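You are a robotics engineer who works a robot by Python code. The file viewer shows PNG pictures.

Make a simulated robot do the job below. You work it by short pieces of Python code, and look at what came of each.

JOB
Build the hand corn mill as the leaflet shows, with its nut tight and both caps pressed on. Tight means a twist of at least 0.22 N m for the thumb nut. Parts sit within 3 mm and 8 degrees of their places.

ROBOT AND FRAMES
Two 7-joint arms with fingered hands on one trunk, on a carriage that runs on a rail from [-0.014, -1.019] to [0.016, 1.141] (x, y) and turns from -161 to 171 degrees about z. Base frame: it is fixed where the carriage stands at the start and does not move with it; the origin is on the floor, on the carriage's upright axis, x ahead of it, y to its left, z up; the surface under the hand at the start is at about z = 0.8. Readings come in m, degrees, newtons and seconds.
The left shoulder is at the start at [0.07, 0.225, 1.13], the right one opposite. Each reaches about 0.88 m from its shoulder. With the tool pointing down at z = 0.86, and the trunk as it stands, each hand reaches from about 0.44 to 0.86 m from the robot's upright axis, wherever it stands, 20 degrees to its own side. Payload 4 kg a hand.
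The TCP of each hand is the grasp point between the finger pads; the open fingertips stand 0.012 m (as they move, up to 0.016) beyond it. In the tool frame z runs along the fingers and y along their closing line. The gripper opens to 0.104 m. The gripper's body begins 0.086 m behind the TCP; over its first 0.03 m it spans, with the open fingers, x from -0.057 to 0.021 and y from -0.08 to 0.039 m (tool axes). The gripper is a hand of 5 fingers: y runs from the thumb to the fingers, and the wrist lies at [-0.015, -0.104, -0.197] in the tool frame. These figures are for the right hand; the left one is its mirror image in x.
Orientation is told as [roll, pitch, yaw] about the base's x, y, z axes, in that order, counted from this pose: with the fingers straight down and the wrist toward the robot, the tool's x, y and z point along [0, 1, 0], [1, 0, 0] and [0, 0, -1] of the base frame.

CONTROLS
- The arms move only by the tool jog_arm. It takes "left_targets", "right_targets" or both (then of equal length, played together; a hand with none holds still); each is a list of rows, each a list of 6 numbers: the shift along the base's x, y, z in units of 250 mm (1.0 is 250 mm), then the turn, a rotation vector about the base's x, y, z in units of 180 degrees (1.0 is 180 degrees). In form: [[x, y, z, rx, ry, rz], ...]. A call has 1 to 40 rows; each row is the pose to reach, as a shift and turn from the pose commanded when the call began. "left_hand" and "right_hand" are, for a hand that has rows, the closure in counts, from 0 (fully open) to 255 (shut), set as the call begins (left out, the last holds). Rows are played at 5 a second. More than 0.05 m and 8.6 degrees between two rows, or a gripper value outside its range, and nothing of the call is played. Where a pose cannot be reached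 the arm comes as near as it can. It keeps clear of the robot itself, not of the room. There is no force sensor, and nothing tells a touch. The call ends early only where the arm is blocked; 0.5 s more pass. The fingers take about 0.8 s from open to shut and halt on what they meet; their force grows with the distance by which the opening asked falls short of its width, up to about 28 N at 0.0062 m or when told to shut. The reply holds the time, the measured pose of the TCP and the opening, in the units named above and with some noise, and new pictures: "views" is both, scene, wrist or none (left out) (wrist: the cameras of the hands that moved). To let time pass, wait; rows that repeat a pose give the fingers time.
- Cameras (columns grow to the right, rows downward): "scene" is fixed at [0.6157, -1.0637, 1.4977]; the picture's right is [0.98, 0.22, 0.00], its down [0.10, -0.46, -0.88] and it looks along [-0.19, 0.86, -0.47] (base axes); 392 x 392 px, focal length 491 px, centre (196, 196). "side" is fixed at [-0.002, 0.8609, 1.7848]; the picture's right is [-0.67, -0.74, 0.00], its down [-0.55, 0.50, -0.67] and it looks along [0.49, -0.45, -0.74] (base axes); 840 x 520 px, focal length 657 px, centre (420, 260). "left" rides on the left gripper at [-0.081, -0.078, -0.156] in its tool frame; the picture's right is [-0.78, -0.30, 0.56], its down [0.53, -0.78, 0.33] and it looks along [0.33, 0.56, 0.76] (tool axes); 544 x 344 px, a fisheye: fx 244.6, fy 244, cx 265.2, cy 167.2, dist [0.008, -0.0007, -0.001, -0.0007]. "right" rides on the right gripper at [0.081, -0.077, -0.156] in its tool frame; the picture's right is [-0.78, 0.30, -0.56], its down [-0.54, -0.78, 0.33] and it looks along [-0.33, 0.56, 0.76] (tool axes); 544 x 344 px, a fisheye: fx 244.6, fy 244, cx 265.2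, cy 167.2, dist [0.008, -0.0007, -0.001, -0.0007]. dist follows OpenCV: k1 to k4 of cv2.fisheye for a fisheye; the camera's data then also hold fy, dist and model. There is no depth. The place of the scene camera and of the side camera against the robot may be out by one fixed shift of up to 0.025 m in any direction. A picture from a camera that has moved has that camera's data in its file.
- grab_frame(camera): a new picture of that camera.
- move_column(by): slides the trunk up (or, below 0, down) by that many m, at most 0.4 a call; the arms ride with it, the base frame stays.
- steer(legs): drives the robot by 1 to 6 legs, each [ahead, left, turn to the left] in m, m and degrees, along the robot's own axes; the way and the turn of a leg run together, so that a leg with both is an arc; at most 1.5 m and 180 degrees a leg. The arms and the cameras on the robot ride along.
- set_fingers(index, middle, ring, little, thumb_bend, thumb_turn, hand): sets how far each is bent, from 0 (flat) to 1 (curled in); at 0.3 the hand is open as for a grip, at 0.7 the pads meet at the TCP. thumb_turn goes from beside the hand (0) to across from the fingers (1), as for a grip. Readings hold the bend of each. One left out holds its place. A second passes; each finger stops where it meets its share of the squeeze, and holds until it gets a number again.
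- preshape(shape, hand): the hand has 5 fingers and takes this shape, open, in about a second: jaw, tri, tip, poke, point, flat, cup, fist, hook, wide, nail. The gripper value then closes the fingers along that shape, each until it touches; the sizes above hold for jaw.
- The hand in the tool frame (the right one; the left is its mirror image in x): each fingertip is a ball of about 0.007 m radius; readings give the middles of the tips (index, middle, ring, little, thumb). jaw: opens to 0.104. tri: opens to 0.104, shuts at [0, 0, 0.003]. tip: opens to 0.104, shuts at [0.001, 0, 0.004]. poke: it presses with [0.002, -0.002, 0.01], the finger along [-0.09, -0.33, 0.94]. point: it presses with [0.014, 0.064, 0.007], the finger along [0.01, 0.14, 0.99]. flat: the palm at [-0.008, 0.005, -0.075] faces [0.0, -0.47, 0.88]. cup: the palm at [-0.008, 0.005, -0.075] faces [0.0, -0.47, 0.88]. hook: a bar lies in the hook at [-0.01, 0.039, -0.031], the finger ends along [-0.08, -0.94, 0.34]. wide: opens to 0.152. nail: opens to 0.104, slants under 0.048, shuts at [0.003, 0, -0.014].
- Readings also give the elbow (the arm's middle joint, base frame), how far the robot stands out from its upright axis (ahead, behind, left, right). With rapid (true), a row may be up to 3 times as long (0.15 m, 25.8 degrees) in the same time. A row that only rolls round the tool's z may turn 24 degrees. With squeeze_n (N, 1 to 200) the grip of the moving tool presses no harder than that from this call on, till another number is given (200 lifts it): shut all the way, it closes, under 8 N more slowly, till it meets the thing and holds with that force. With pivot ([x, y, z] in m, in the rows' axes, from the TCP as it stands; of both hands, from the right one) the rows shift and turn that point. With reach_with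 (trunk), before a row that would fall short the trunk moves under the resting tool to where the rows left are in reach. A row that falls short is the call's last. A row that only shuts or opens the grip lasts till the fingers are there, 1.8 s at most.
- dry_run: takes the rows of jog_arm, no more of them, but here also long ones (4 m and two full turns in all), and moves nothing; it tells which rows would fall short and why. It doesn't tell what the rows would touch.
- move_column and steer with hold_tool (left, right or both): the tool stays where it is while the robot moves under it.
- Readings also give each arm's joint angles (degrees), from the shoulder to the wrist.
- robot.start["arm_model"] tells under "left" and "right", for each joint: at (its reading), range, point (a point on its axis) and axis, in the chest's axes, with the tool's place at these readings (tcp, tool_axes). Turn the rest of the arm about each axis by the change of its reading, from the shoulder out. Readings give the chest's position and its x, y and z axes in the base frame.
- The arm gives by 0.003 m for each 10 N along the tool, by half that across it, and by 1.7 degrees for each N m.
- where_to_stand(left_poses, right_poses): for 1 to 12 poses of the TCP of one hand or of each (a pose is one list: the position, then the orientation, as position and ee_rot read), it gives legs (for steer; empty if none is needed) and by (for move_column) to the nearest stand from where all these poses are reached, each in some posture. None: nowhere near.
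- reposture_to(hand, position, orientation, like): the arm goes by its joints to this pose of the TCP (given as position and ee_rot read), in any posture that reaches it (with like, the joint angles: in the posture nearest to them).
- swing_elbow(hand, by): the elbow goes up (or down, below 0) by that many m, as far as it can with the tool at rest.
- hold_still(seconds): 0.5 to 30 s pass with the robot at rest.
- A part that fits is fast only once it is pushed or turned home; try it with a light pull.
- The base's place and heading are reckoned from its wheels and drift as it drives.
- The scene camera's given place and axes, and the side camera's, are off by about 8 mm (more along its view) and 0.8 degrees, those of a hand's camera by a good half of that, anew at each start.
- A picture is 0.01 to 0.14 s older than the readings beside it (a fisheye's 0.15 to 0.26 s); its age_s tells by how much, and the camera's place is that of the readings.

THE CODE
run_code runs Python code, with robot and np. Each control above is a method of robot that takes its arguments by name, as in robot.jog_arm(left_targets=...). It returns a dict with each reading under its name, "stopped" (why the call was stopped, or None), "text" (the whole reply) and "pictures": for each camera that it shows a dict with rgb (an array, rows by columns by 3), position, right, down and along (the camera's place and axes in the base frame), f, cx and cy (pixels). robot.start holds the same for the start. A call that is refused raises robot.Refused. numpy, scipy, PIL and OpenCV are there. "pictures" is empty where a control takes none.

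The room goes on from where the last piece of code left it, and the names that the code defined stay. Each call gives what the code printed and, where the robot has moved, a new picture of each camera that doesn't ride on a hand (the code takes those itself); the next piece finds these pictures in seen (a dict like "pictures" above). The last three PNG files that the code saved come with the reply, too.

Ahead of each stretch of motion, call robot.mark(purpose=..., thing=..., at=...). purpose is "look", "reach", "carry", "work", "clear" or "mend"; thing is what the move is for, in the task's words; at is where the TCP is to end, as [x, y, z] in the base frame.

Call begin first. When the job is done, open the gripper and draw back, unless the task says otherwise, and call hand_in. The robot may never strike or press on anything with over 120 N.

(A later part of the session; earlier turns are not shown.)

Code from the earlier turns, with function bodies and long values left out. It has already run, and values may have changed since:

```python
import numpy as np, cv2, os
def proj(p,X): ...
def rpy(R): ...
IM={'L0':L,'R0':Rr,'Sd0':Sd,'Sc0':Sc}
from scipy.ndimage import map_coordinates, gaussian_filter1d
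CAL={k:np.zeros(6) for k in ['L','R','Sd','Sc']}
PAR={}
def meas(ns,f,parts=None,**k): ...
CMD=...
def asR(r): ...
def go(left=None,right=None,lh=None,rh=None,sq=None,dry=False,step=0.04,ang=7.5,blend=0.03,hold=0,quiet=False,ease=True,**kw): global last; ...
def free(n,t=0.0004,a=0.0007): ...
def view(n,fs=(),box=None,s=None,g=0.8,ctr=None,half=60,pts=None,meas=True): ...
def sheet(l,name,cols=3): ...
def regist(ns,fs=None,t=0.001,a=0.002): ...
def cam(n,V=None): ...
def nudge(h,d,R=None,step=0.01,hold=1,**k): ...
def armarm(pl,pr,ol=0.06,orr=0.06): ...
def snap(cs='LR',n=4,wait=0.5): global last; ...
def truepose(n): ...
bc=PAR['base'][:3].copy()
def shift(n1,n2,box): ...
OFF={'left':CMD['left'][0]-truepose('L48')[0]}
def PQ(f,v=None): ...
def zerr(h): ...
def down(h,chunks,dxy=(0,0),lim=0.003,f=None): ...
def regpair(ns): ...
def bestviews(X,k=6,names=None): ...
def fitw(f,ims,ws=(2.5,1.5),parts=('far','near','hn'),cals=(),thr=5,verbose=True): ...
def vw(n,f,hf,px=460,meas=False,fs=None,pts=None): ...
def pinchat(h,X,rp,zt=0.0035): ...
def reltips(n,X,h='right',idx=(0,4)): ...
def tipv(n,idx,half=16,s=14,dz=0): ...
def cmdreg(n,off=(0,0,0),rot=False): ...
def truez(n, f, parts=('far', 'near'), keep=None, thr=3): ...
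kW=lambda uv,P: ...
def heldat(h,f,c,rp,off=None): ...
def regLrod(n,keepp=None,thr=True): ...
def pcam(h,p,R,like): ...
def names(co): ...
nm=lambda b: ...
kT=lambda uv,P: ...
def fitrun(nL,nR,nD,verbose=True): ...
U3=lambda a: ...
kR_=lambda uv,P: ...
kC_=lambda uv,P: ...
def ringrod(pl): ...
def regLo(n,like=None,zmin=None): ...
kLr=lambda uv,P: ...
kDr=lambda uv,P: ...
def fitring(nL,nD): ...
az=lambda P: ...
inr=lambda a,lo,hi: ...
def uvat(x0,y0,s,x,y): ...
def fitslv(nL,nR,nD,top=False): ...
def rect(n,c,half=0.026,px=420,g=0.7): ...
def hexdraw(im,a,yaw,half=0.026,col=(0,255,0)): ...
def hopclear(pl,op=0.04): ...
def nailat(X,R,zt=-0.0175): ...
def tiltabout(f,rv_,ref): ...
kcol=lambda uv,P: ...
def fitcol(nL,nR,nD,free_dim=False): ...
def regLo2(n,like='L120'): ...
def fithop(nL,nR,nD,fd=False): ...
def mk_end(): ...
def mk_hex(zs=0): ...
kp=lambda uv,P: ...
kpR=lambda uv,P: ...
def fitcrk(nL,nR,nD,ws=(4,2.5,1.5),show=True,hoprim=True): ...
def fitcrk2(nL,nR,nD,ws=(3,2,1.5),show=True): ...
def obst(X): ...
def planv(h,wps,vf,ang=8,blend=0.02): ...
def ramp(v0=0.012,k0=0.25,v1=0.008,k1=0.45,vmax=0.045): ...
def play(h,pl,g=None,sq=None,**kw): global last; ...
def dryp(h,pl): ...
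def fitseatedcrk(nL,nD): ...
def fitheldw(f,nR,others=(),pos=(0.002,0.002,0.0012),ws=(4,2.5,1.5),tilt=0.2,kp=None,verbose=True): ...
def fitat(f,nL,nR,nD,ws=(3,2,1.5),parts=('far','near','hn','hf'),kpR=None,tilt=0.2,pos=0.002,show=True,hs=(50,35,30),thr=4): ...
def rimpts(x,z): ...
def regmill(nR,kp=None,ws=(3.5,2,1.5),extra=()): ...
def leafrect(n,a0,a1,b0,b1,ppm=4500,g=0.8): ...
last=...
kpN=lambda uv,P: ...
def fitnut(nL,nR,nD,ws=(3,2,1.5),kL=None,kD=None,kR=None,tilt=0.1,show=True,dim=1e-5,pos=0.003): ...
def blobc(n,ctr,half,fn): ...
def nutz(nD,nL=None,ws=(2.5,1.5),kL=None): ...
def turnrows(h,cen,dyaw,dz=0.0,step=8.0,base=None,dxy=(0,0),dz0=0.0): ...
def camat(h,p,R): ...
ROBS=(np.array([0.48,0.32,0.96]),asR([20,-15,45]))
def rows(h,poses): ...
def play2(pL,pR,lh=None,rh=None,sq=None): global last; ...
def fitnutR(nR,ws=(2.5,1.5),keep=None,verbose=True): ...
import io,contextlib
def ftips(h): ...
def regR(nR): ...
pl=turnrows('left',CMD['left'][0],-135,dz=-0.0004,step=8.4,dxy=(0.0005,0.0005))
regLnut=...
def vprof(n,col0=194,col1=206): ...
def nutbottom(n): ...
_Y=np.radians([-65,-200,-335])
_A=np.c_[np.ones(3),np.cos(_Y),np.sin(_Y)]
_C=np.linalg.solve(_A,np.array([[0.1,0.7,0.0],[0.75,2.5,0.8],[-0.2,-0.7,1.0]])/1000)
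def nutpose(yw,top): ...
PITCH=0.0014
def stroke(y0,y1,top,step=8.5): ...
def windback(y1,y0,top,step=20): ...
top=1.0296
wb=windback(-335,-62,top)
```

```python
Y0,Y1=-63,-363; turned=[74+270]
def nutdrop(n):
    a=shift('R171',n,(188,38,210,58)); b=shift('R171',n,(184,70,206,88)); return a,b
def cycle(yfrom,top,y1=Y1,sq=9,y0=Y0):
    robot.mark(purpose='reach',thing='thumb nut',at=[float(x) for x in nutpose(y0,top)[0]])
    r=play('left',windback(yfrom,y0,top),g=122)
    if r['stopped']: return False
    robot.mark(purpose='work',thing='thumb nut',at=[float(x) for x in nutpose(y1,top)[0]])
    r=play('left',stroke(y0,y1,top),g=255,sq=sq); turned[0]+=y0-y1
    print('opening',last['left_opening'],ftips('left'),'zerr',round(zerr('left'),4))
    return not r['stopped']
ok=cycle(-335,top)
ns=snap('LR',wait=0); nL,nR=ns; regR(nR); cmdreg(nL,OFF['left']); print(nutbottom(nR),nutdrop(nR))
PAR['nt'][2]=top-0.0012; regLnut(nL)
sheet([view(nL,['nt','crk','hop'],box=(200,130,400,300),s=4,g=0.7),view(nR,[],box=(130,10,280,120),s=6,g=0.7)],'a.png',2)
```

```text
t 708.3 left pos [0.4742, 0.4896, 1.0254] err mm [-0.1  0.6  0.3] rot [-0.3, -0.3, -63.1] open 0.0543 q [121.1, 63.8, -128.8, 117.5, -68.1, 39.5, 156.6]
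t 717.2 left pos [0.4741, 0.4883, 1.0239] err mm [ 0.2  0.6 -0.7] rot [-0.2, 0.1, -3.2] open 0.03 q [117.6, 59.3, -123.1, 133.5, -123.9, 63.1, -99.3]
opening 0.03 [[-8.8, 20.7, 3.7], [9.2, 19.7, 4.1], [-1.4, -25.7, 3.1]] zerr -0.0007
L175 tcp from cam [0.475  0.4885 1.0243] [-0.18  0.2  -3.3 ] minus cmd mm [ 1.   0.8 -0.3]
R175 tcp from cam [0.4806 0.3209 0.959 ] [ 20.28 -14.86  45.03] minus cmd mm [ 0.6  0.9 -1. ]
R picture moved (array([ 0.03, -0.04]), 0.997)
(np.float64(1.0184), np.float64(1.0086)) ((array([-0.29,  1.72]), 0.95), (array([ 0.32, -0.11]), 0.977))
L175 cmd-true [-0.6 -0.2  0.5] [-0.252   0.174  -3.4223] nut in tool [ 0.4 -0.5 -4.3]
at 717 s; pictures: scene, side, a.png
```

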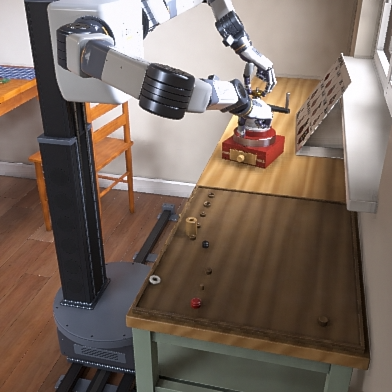

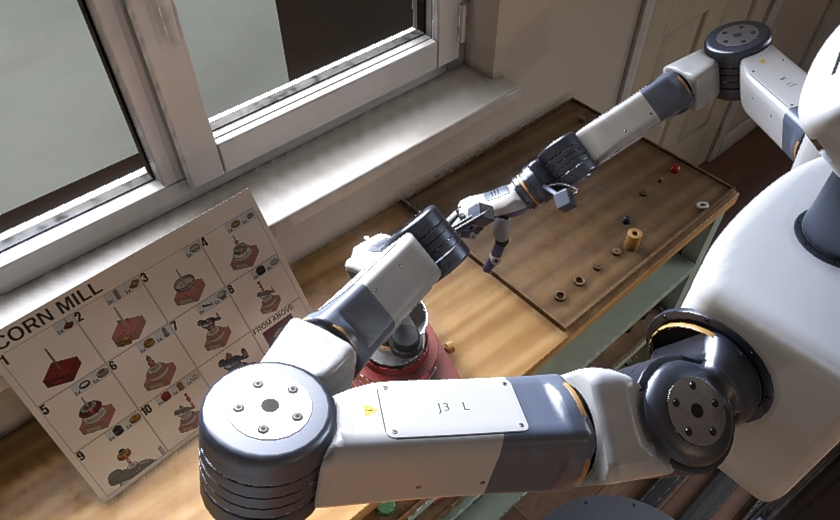

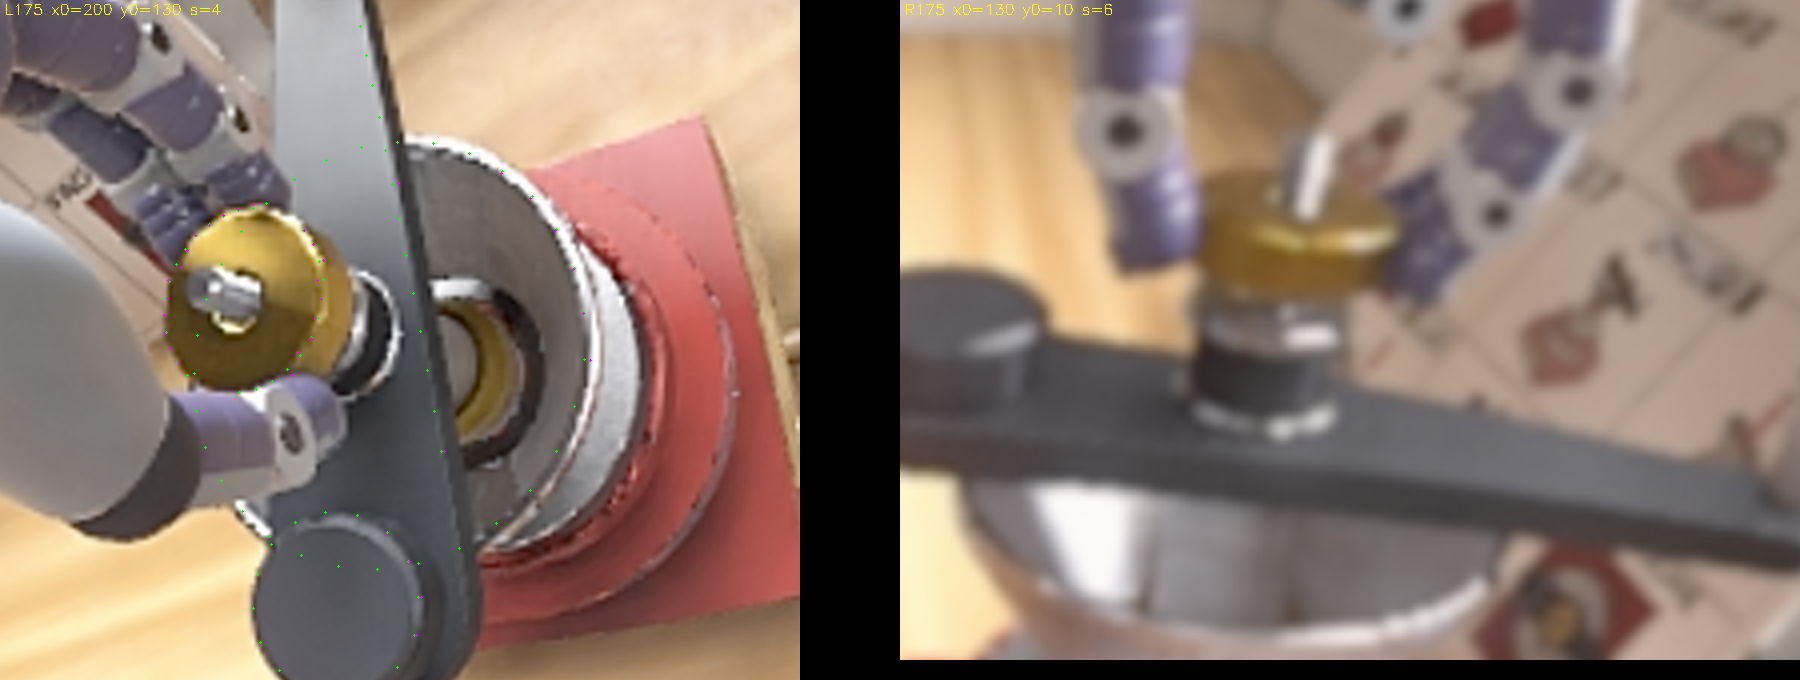

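```python
PITCH=0.00135; TOP0=1.0306; top=TOP0-0.0021; hist=[(570,2.1)]; lastR=nR; dpx=1.83
for k in range(4):
    ok=cycle(Y1,top)
    ns=snap('R',n=3,wait=0); nR=ns[0]; s_=regR(nR)
    r0=int(round(dpx)); a=shift(lastR,nR,(186,38+r0,208,57+r0)); b=shift(lastR,nR,(184,72,206,88))
    d=(a[0][1]-b[0][1]); dpx+=d; lastR=nR
    print('stroke',k,'drop mm',round(d/0.87,2),'total',round(dpx/0.87,2),nutbottom(nR),a,b)
    top=TOP0-dpx/870
    if not ok or d/0.87<0.6 or s_ is None or np.abs(s_[0]).max()>1.5: break
print(top,turned)
sheet([view(nR,[],box=(130,10,280,120),s=6,g=0.7)],'a.png',2)
```

```text
t 722.1 left pos [0.4752, 0.4887, 1.024] err mm [ 0.9 -0.3 -0. ] rot [-0.1, -0.3, -63.2] open 0.0545 q [121.2, 63.9, -128.4, 117.5, -68.2, 40.0, 156.6]
t 731.0 left pos [0.4742, 0.4898, 1.0235] err mm [ 0.3  2.1 -0. ] rot [0.0, -0.2, -3.0] open 0.0282 q [118.3, 58.7, -124.1, 133.6, -124.4, 63.1, -98.4]
opening 0.0282 [[-8.0, 21.4, 3.7], [8.9, 19.3, 4.0], [-0.7, -26.1, 3.6]] zerr -0.0
R176 tcp from cam [0.4804 0.3214 0.9593] [ 20.25 -14.87  45.04] minus cmd mm [ 0.4  1.4 -0.7]
R picture moved (array([ 0.26, -0.16]), 0.996)
stroke 0 drop mm 1.17 total 3.28 (np.float64(1.0178), np.float64(1.0086)) (array([-0.03,  0.92]), 0.981) (array([ 0.27, -0.1 ]), 0.973)
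t 736.0 left pos [0.4766, 0.4887, 1.0225] err mm [ 2.3 -0.3 -0.3] rot [-0.1, -0.3, -63.3] open 0.056 q [121.0, 63.7, -128.7, 117.3, -68.0, 39.6, 156.3]
t 744.9 left pos [0.4751, 0.4904, 1.0236] err mm [1.2 2.7 1.2] rot [0.4, 0.3, -3.1] open 0.0298 q [117.4, 58.9, -123.0, 133.3, -124.0, 63.7, -99.3]
opening 0.0298 [[-9.2, 19.8, 3.8], [9.4, 19.3, 2.6], [-0.4, -26.1, 2.9]] zerr 0.0012
R177 tcp from cam [0.4806 0.3211 0.9593] [ 20.25 -14.88  45.06] minus cmd mm [ 0.6  1.1 -0.7]
R picture moved (array([ 0.32, -0.01]), 0.996)
stroke 1 drop mm 0.86 total 4.14 (np.float64(1.0146), np.float64(1.0086)) (array([-0.04,  0.99]), 0.977) (array([-0.46,  0.24]), 0.95)
t 749.8 left pos [0.4761, 0.4888, 1.0219] err mm [ 1.8 -0.2 -0.1] rot [-0.2, -0.3, -63.0] open 0.0546 q [120.8, 63.8, -128.5, 117.4, -68.4, 39.5, 156.8]
t 759.1 left pos [0.4749, 0.4885, 1.0224] err mm [1.  0.8 0.9] rot [-0.2, -0.1, -3.0] open 0.0289 q [117.4, 58.8, -123.4, 133.5, -124.5, 63.1, -98.5]
opening 0.0289 [[-8.9, 20.4, 3.4], [9.1, 19.4, 3.8], [-1.3, -25.7, 2.7]] zerr 0.0009
R178 tcp from cam [0.4804 0.3212 0.9592] [ 20.25 -14.87  45.05] minus cmd mm [ 0.4  1.2 -0.8]
R picture moved (array([ 0.21, -0.32]), 0.988)
stroke 2 drop mm 0.6 total 4.74 (np.float64(1.0144), np.float64(1.0076)) (array([-0.39,  0.65]), 0.983) (array([-0.28,  0.13]), 0.982)
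1.025864367816092 [1544]
at 759 s; pictures: scene, side, a.png
```

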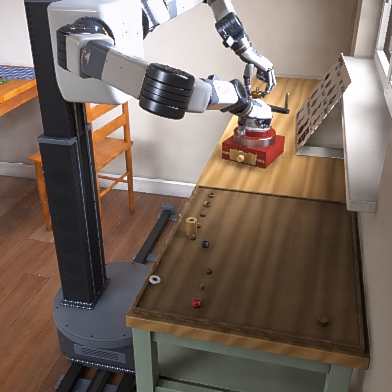

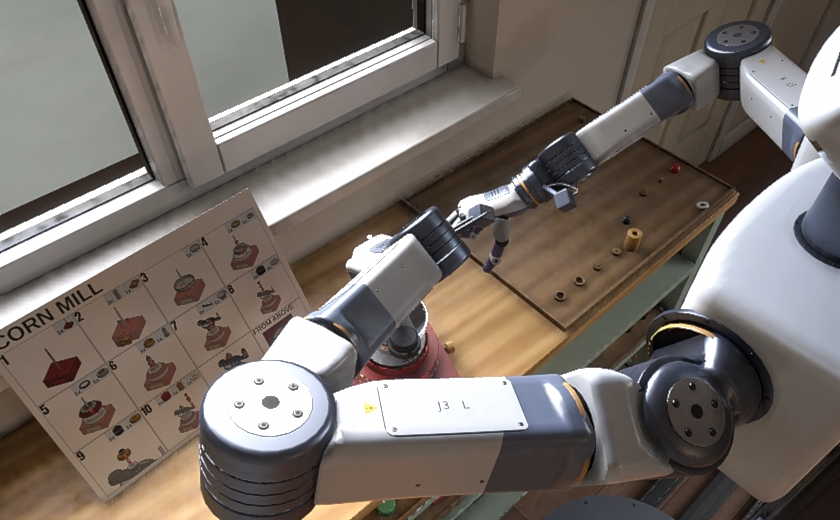

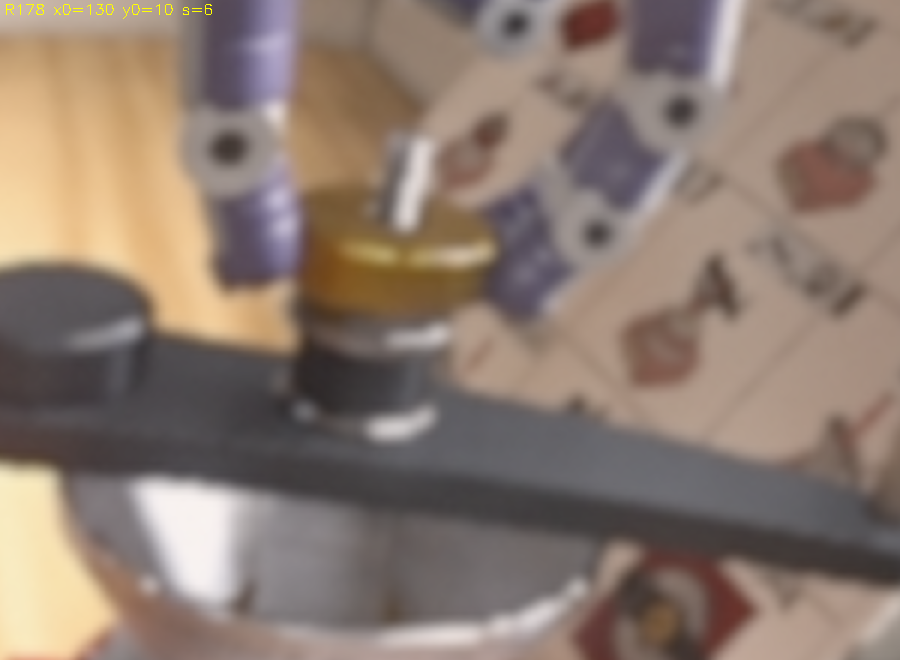

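```python
for n in ('R171','R174','R175','R176','R177','R178'):
    print(n,'tip',shift('R171',n,(190,28,204,38)),'z',round(fitnutR(n,keep=lambda uv,P: 184<uv[0]<210,ws=(3,2,1.5)),4) if (PAR['nt'].__setitem__(2,{'R171':1.0306,'R174':1.0296,'R175':1.0285,'R176':1.0274,'R177':1.0264,'R178':1.0254}[n]) is None) else 0)
sheet([view(n,[],box=(120,22,280,112),s=5,g=0.8) for n in ('R171','R175','R177','R178')],'a.png',2)
sheet([view(n,[],box=(170,25,220,90),s=9,g=0.8) for n in ('R171','R175','R177','R178')],'b.png',4)
```

```text
R171 tip (array([0., 0.]), 1.0) z 1.0306
R174 tip (array([ 0.71, -0.81]), 0.987) z 1.0293
R175 tip (array([ 0.37, -0.5 ]), 0.991) z 1.028
R176 tip (array([ 0.53, -0.58]), 0.988) z 1.0273
R177 tip (array([ 0.7 , -0.36]), 0.984) z 1.0265
R178 tip (array([ 0.42, -0.24]), 0.979) z 1.0253
at 759 s; pictures: a.png, b.png
```

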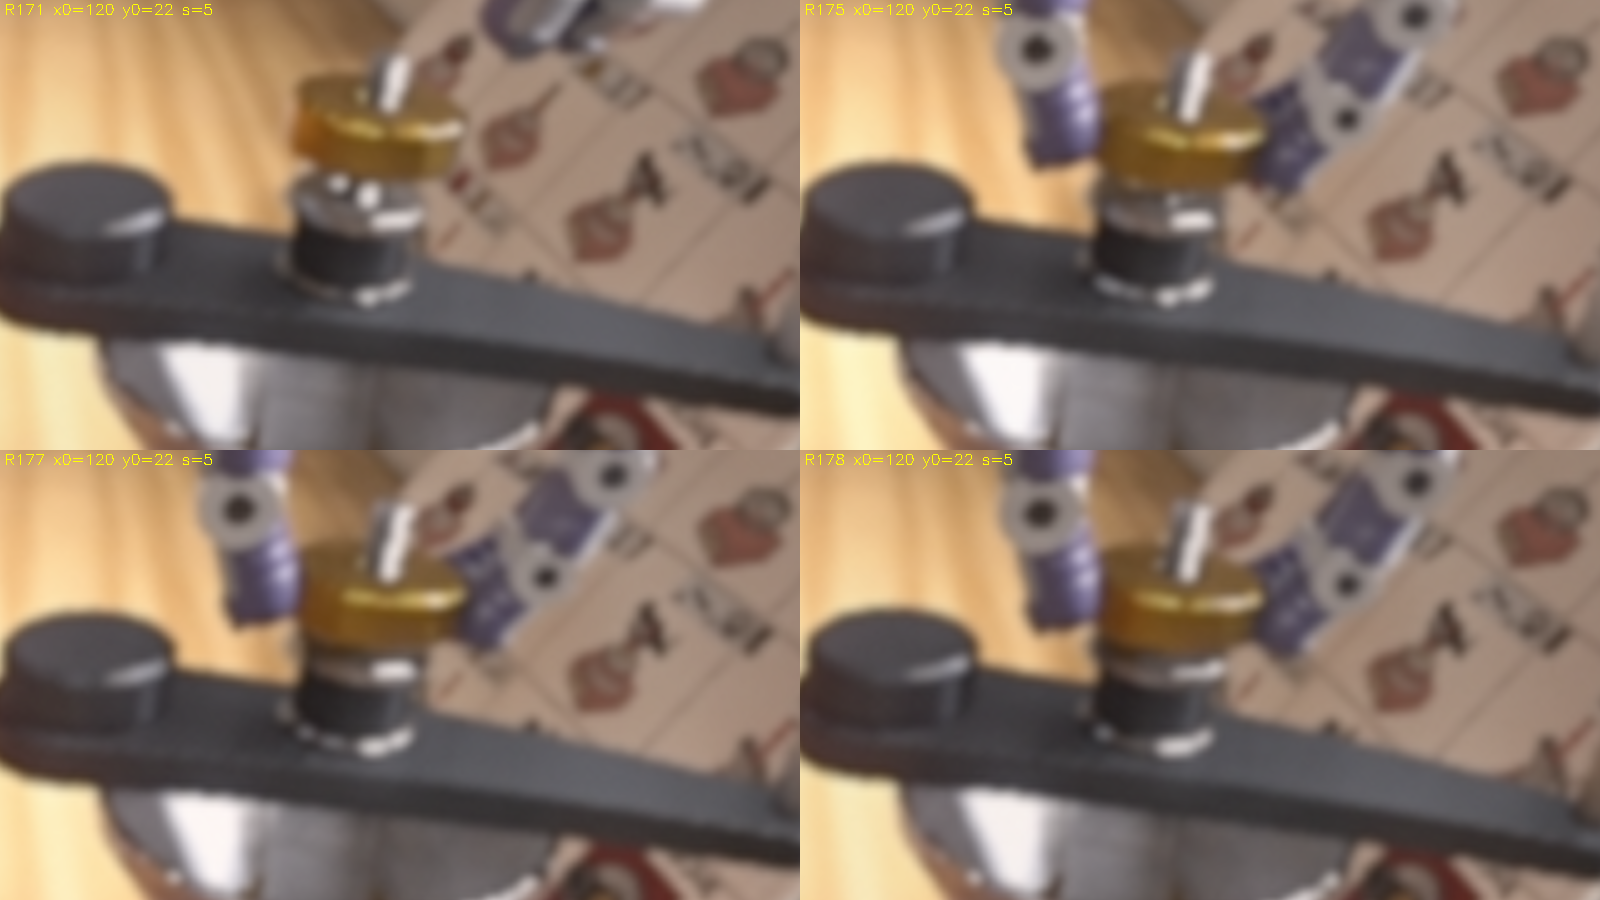

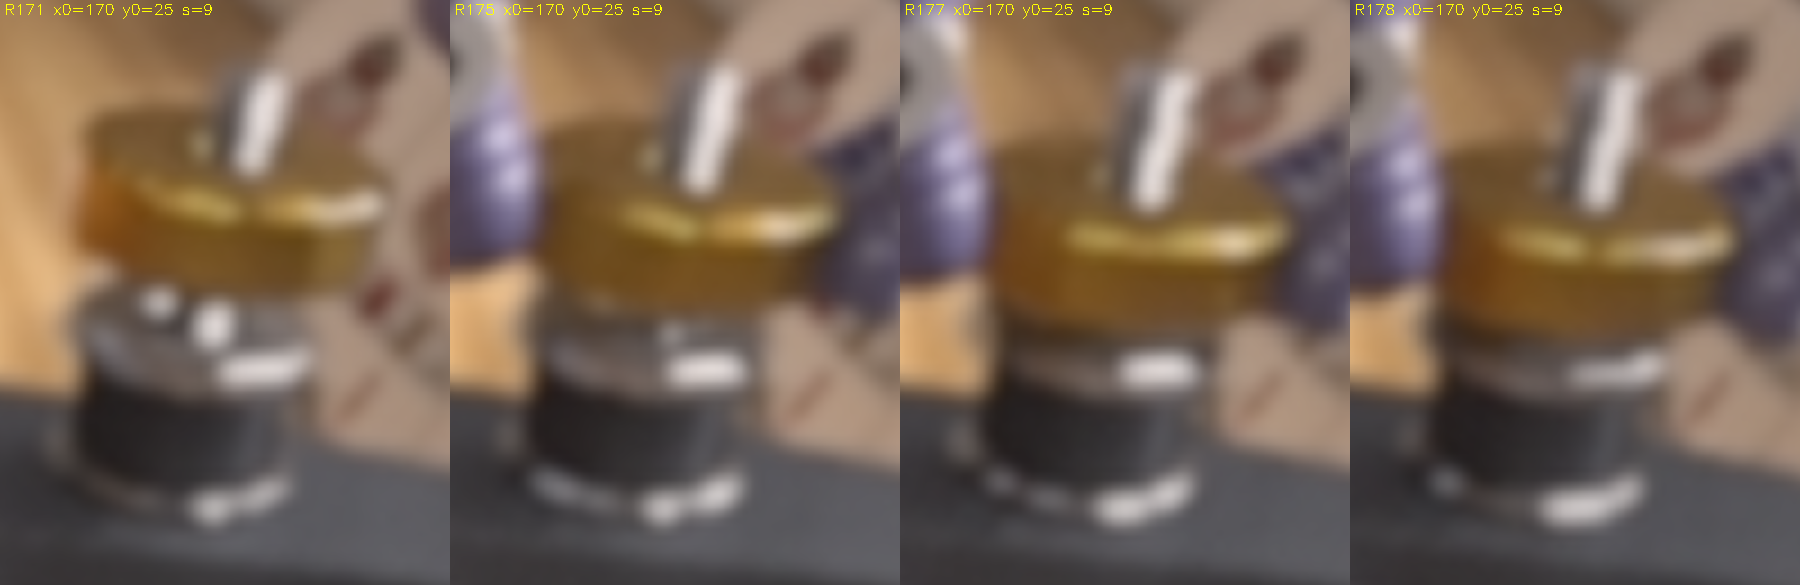

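```python
PITCH=0.00125; top=1.0254
def measnut(guess,wait=0):
    global nR
    ns=snap('R',n=3,wait=wait); nR=ns[0]; regR(nR); PAR['nt'][2]=guess
    z=fitnutR(nR,keep=lambda uv,P: 184<uv[0]<210,ws=(2.5,1.5)); print(nR,'nut top',round(z,4),'expected',round(guess,4)); return z
for k in range(2):
    ok=cycle(Y1,top); top-=0.00104; z=measnut(top)
    if not ok or abs(z-top)>0.0008: break
sheet([view(n,[],box=(170,25,220,90),s=9,g=0.8) for n in ('R178',nR)],'b.png',4)
```

```text
t 764.1 left pos [0.4748, 0.4862, 1.0201] err mm [ 0.5 -2.8 -0.8] rot [-0.2, -0.4, -63.2] open 0.0546 q [119.7, 64.0, -128.0, 117.5, -69.1, 39.3, 156.7]
t 773.0 left pos [0.477, 0.4972, 1.0161] err mm [ 3.1  9.5 -4.4] rot [0.0, 0.3, -1.7] open 0.0193 q [117.8, 59.2, -124.0, 133.1, -124.3, 63.6, -98.3]
opening 0.0193 [[-7.4, 19.3, 3.8], [9.9, 11.0, 3.2], [-0.1, -15.2, 0.7]] zerr -0.0044
R179 tcp from cam [0.4814 0.3245 0.9596] [ 20.1  -14.71  45.13] minus cmd mm [ 1.4  4.5 -0.4]
R picture moved (array([ 6.88, -6.18]), 0.828)
R179 nut top 1.0242 expected 1.0244
t 778.0 left pos [0.4755, 0.4881, 1.0207] err mm [ 1.2 -0.9  0.8] rot [-0.1, -0.2, -63.1] open 0.055 q [121.5, 63.3, -130.2, 117.4, -68.0, 38.4, 156.4]
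t 787.1 left pos [0.479, 0.4952, 1.0199] err mm [5.1 7.5 0.4] rot [0.0, -0.3, -2.8] open 0.0001 q [119.0, 59.2, -124.8, 133.0, -124.2, 62.4, -99.2]
opening 0.0001 [[-6.3, 1.9, 4.0], [7.7, 2.0, 4.0], [-15.0, 2.1, -1.0]] zerr 0.0004
R180 tcp from cam [0.4813 0.3241 0.9598] [ 20.11 -14.74  45.11] minus cmd mm [ 1.3  4.1 -0.2]
R picture moved (array([-3.04,  3.86]), 0.872)
R180 nut top 1.0212 expected 1.0233
at 787 s; pictures: scene, side, b.png
```

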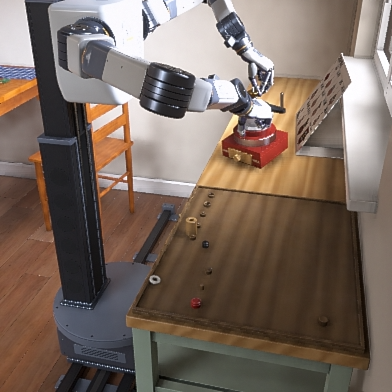

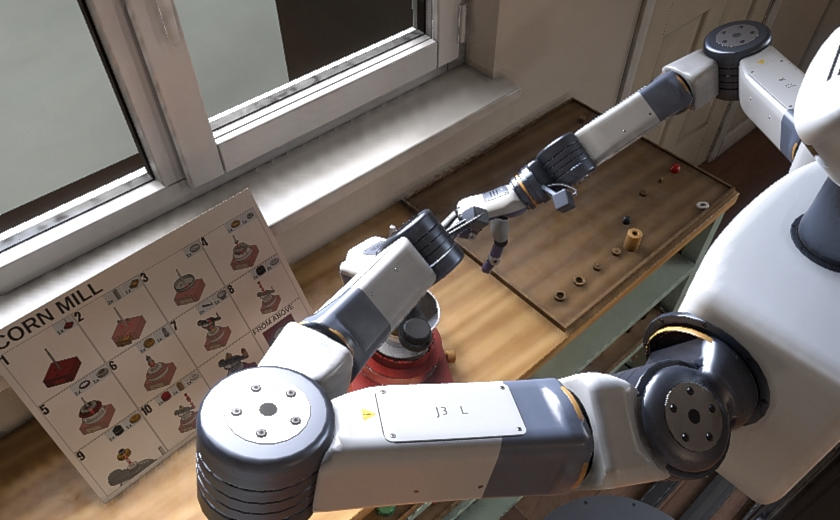

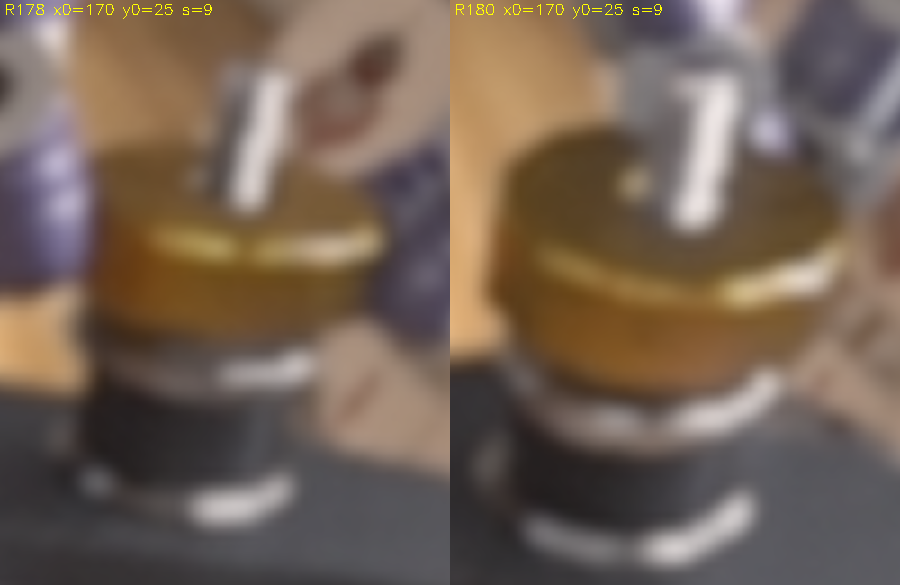

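```python
ns=snap('LRDC',wait=0); nL,nR,nD,nC=ns; cmdreg(nL,OFF['left']); CAL[nL][:3]=0; CAL[nR]=np.zeros(6); free(nR,0.002,0.003)
print(last['left_position'],CMD['left'][0],last['left_ee_rot'],last['chest position'],last['robot x, y, heading'])
print(np.round(np.array(last['left_fingertips'])*1000,1).tolist())
sheet([view(nL,[],s=2,g=0.8),view(nR,[],s=2,g=0.8)],'a.png',1)
sheet([view(n,[],box=(200,50,320,180),s=7,g=0.8) for n in ('Sc171',nC)],'b.png',2)
sheet([view(n,[],box=(100,0,330,200),s=4,g=0.8) for n in ('R178','R179',nR)],'c.png',2)
```

```text
L181 tcp from cam [0.4789 0.4966 1.02  ] [ 0.03 -0.22 -2.89] minus cmd mm [5.  8.9 0.6]
R181 tcp from cam [0.4813 0.3241 0.9598] [ 20.11 -14.74  45.11] minus cmd mm [ 1.3  4.1 -0.2]
[0.479, 0.4952, 1.0199] [0.4739 0.4877 1.0195] [0.0, -0.3, -2.8] [0.0028, 0.2852, 1.2272] [0.0062, 0.282, 0.1]
[[-6.3, 1.9, 4.0], [7.7, 2.0, 4.0], [25.7, -6.7, -55.5], [35.8, -7.4, -62.5], [-15.0, 2.1, -1.0]]
at 787 s; pictures: a.png, b.png, c.png
```

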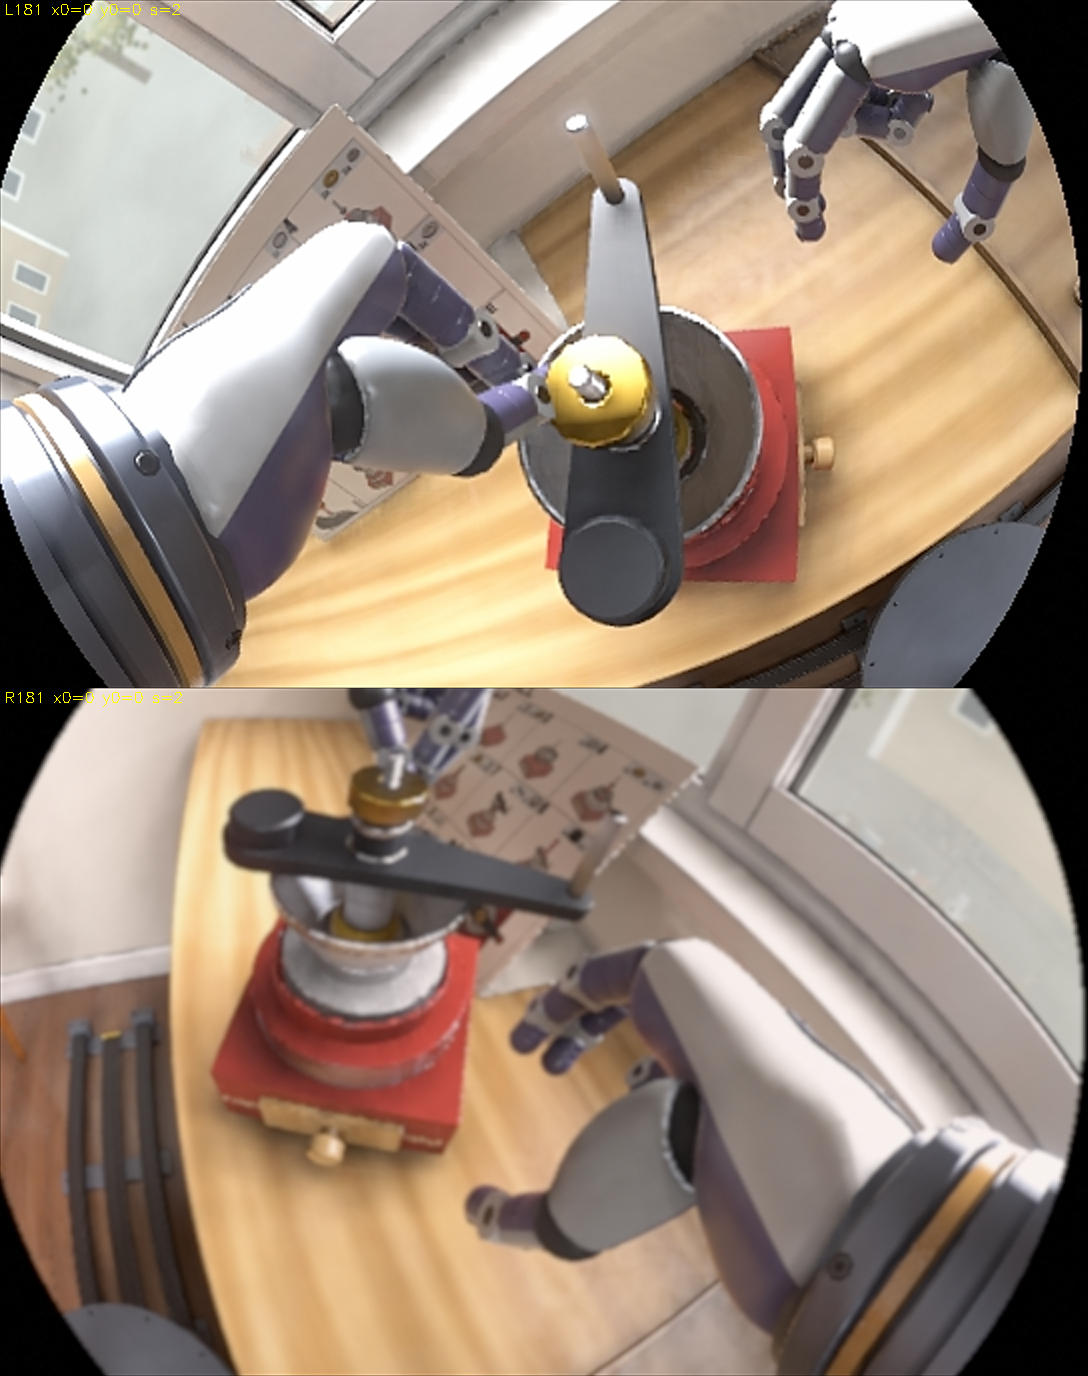

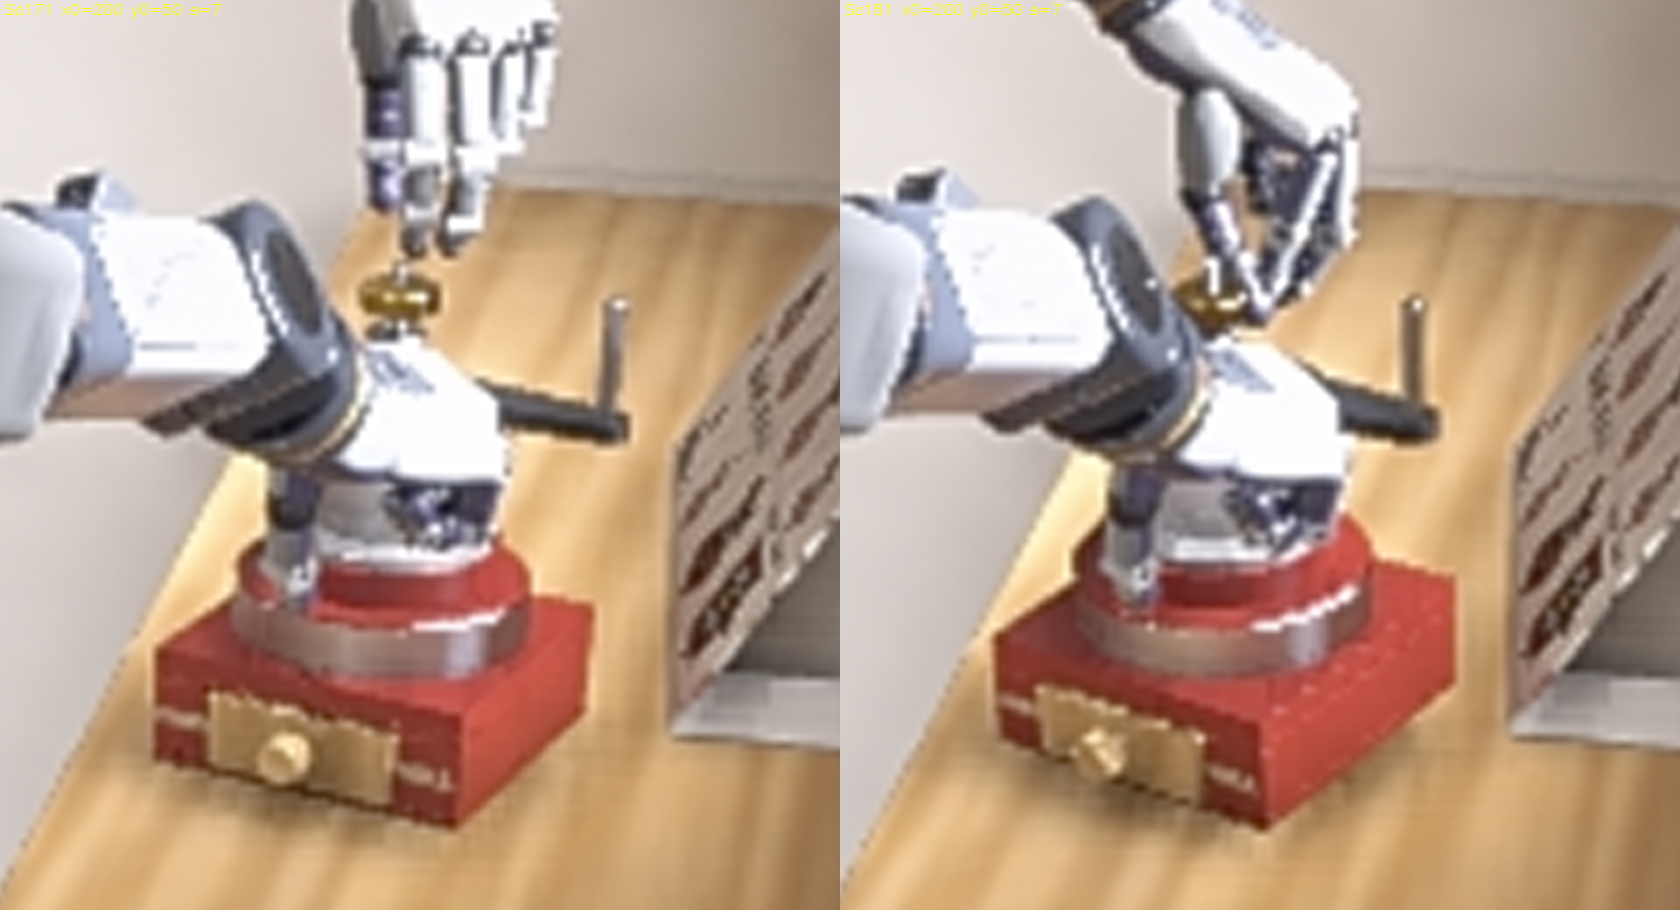

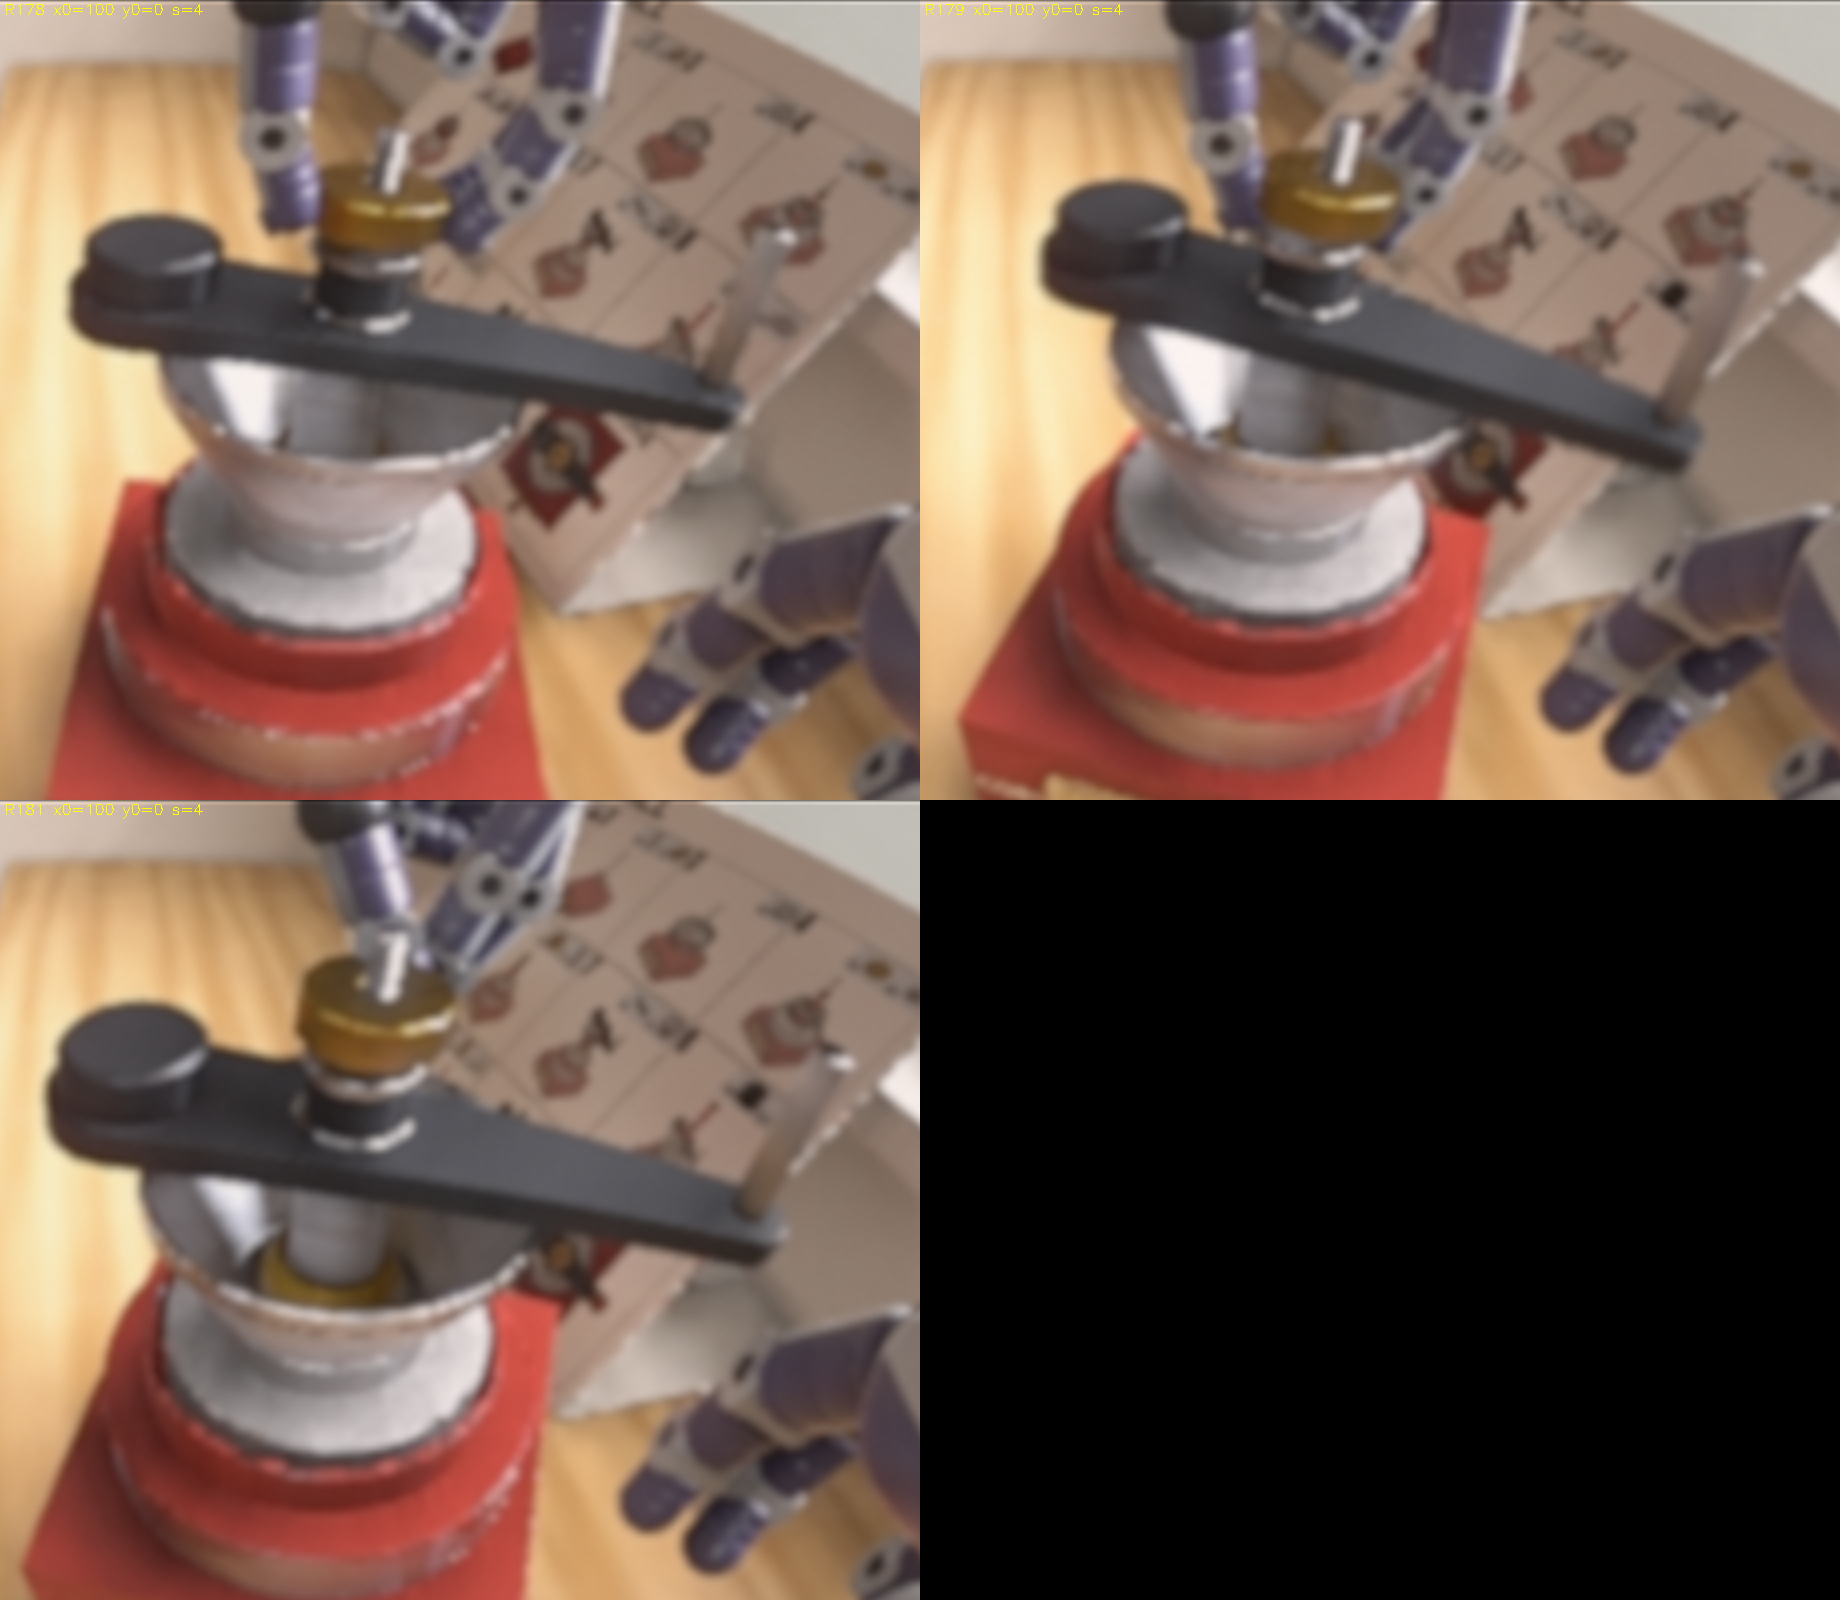

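```python
import inspect
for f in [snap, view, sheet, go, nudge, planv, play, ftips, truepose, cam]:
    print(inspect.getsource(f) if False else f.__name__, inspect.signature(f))
print(CMD)
print({k:(v if k not in('text','pictures') else None) for k,v in last.items()})
```

```text
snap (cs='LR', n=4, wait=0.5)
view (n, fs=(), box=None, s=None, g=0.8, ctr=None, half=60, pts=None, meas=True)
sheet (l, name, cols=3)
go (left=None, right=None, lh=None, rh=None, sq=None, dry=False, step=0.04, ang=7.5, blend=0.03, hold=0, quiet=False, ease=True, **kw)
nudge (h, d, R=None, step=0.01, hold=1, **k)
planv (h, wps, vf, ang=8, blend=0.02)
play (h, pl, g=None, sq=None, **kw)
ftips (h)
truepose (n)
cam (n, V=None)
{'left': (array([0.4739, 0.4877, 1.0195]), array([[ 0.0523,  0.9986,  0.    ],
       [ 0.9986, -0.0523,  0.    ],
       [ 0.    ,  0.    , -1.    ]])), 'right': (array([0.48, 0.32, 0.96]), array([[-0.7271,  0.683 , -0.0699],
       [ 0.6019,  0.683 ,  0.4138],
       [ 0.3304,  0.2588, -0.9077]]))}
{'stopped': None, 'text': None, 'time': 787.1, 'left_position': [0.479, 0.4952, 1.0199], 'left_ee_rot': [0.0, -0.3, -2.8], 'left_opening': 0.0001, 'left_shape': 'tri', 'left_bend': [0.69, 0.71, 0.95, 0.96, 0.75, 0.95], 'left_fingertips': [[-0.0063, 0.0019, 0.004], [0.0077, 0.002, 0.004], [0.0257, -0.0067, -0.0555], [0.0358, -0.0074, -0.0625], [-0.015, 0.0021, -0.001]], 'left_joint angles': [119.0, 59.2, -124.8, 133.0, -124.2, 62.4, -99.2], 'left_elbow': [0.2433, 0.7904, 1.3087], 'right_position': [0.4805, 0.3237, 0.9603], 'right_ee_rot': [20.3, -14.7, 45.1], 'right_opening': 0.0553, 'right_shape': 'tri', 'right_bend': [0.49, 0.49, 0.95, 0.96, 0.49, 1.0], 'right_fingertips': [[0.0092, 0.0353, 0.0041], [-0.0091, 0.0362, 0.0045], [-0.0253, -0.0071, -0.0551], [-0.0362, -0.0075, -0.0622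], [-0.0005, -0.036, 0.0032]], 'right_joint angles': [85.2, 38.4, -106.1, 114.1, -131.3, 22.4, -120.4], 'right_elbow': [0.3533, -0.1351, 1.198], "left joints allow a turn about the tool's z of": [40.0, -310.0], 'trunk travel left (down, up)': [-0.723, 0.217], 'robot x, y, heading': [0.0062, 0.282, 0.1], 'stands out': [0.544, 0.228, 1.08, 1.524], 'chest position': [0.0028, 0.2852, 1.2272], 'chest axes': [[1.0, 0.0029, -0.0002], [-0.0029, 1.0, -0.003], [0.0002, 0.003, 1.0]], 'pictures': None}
at 787 s; pictures: none, as the robot has not moved
```

```python
ns=snap('LRDC',n=4,wait=0.2)
print(ns)
import os
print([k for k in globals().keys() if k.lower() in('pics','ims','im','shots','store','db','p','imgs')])
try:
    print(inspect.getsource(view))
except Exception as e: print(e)
```

```text
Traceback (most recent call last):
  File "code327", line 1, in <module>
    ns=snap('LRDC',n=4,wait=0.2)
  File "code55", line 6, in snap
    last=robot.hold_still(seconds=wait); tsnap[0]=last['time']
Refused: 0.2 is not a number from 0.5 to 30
at 787 s; pictures: none, as the robot has not moved
```

```python
ns=snap('LRDC',n=4,wait=0.5)
print(ns)
from PIL import Image
ims=[view(n) for n in ns]
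print([type(i) for i in ims], [getattr(i,'size',None) for i in ims])
```

```text
L182 tcp from cam [0.4789 0.4969 1.0197] [ 0.   -0.2  -2.85] minus cmd mm [4.9 9.2 0.2]
R182 tcp from cam [0.4814 0.3243 0.9597] [ 20.12 -14.72  45.13] minus cmd mm [ 1.4  4.3 -0.3]
['L182', 'R182', 'Sd182', 'Sc182']
[<class 'numpy.ndarray'>, <class 'numpy.ndarray'>, <class 'numpy.ndarray'>, <class 'numpy.ndarray'>] [561408, 561408, 1310400, 1843968]
at 788 s; pictures: scene, side
```

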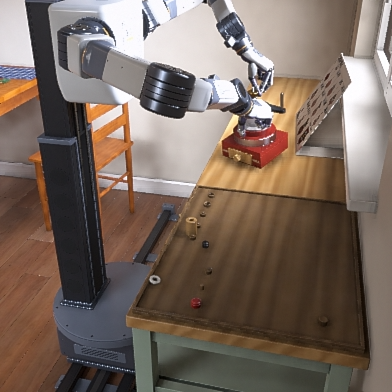

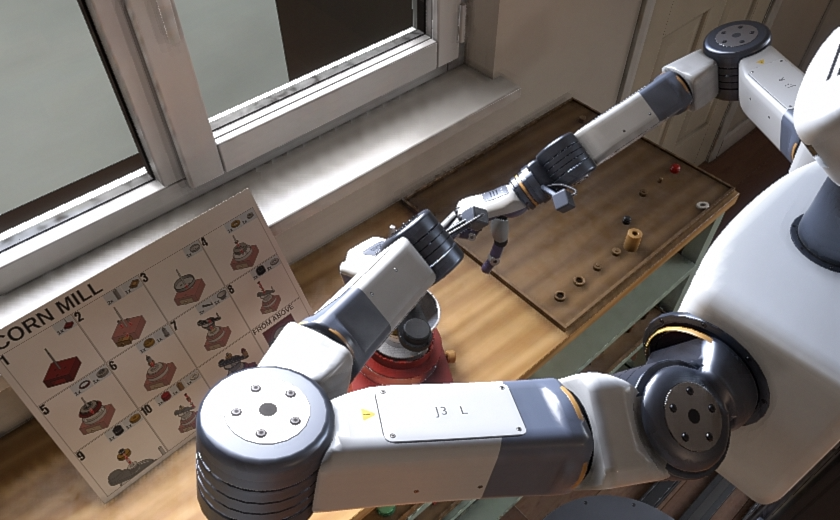

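```python
def sv(a,name):
    Image.fromarray(np.asarray(a).astype(np.uint8)).save(name)
import cv2
def up(a,s): return cv2.resize(np.asarray(a).astype(np.uint8),None,fx=s,fy=s,interpolation=cv2.INTER_CUBIC)
print([i.shape for i in ims])
sv(up(ims[0],2.2),'a.png'); sv(up(ims[1],2.2),'b.png'); sv(view('Sc182',box=(190,50,320,180),s=7),'c.png')
```

```text
[(344, 544, 3), (344, 544, 3), (520, 840, 3), (784, 784, 3)]
at 788 s; pictures: a.png, b.png, c.png
```

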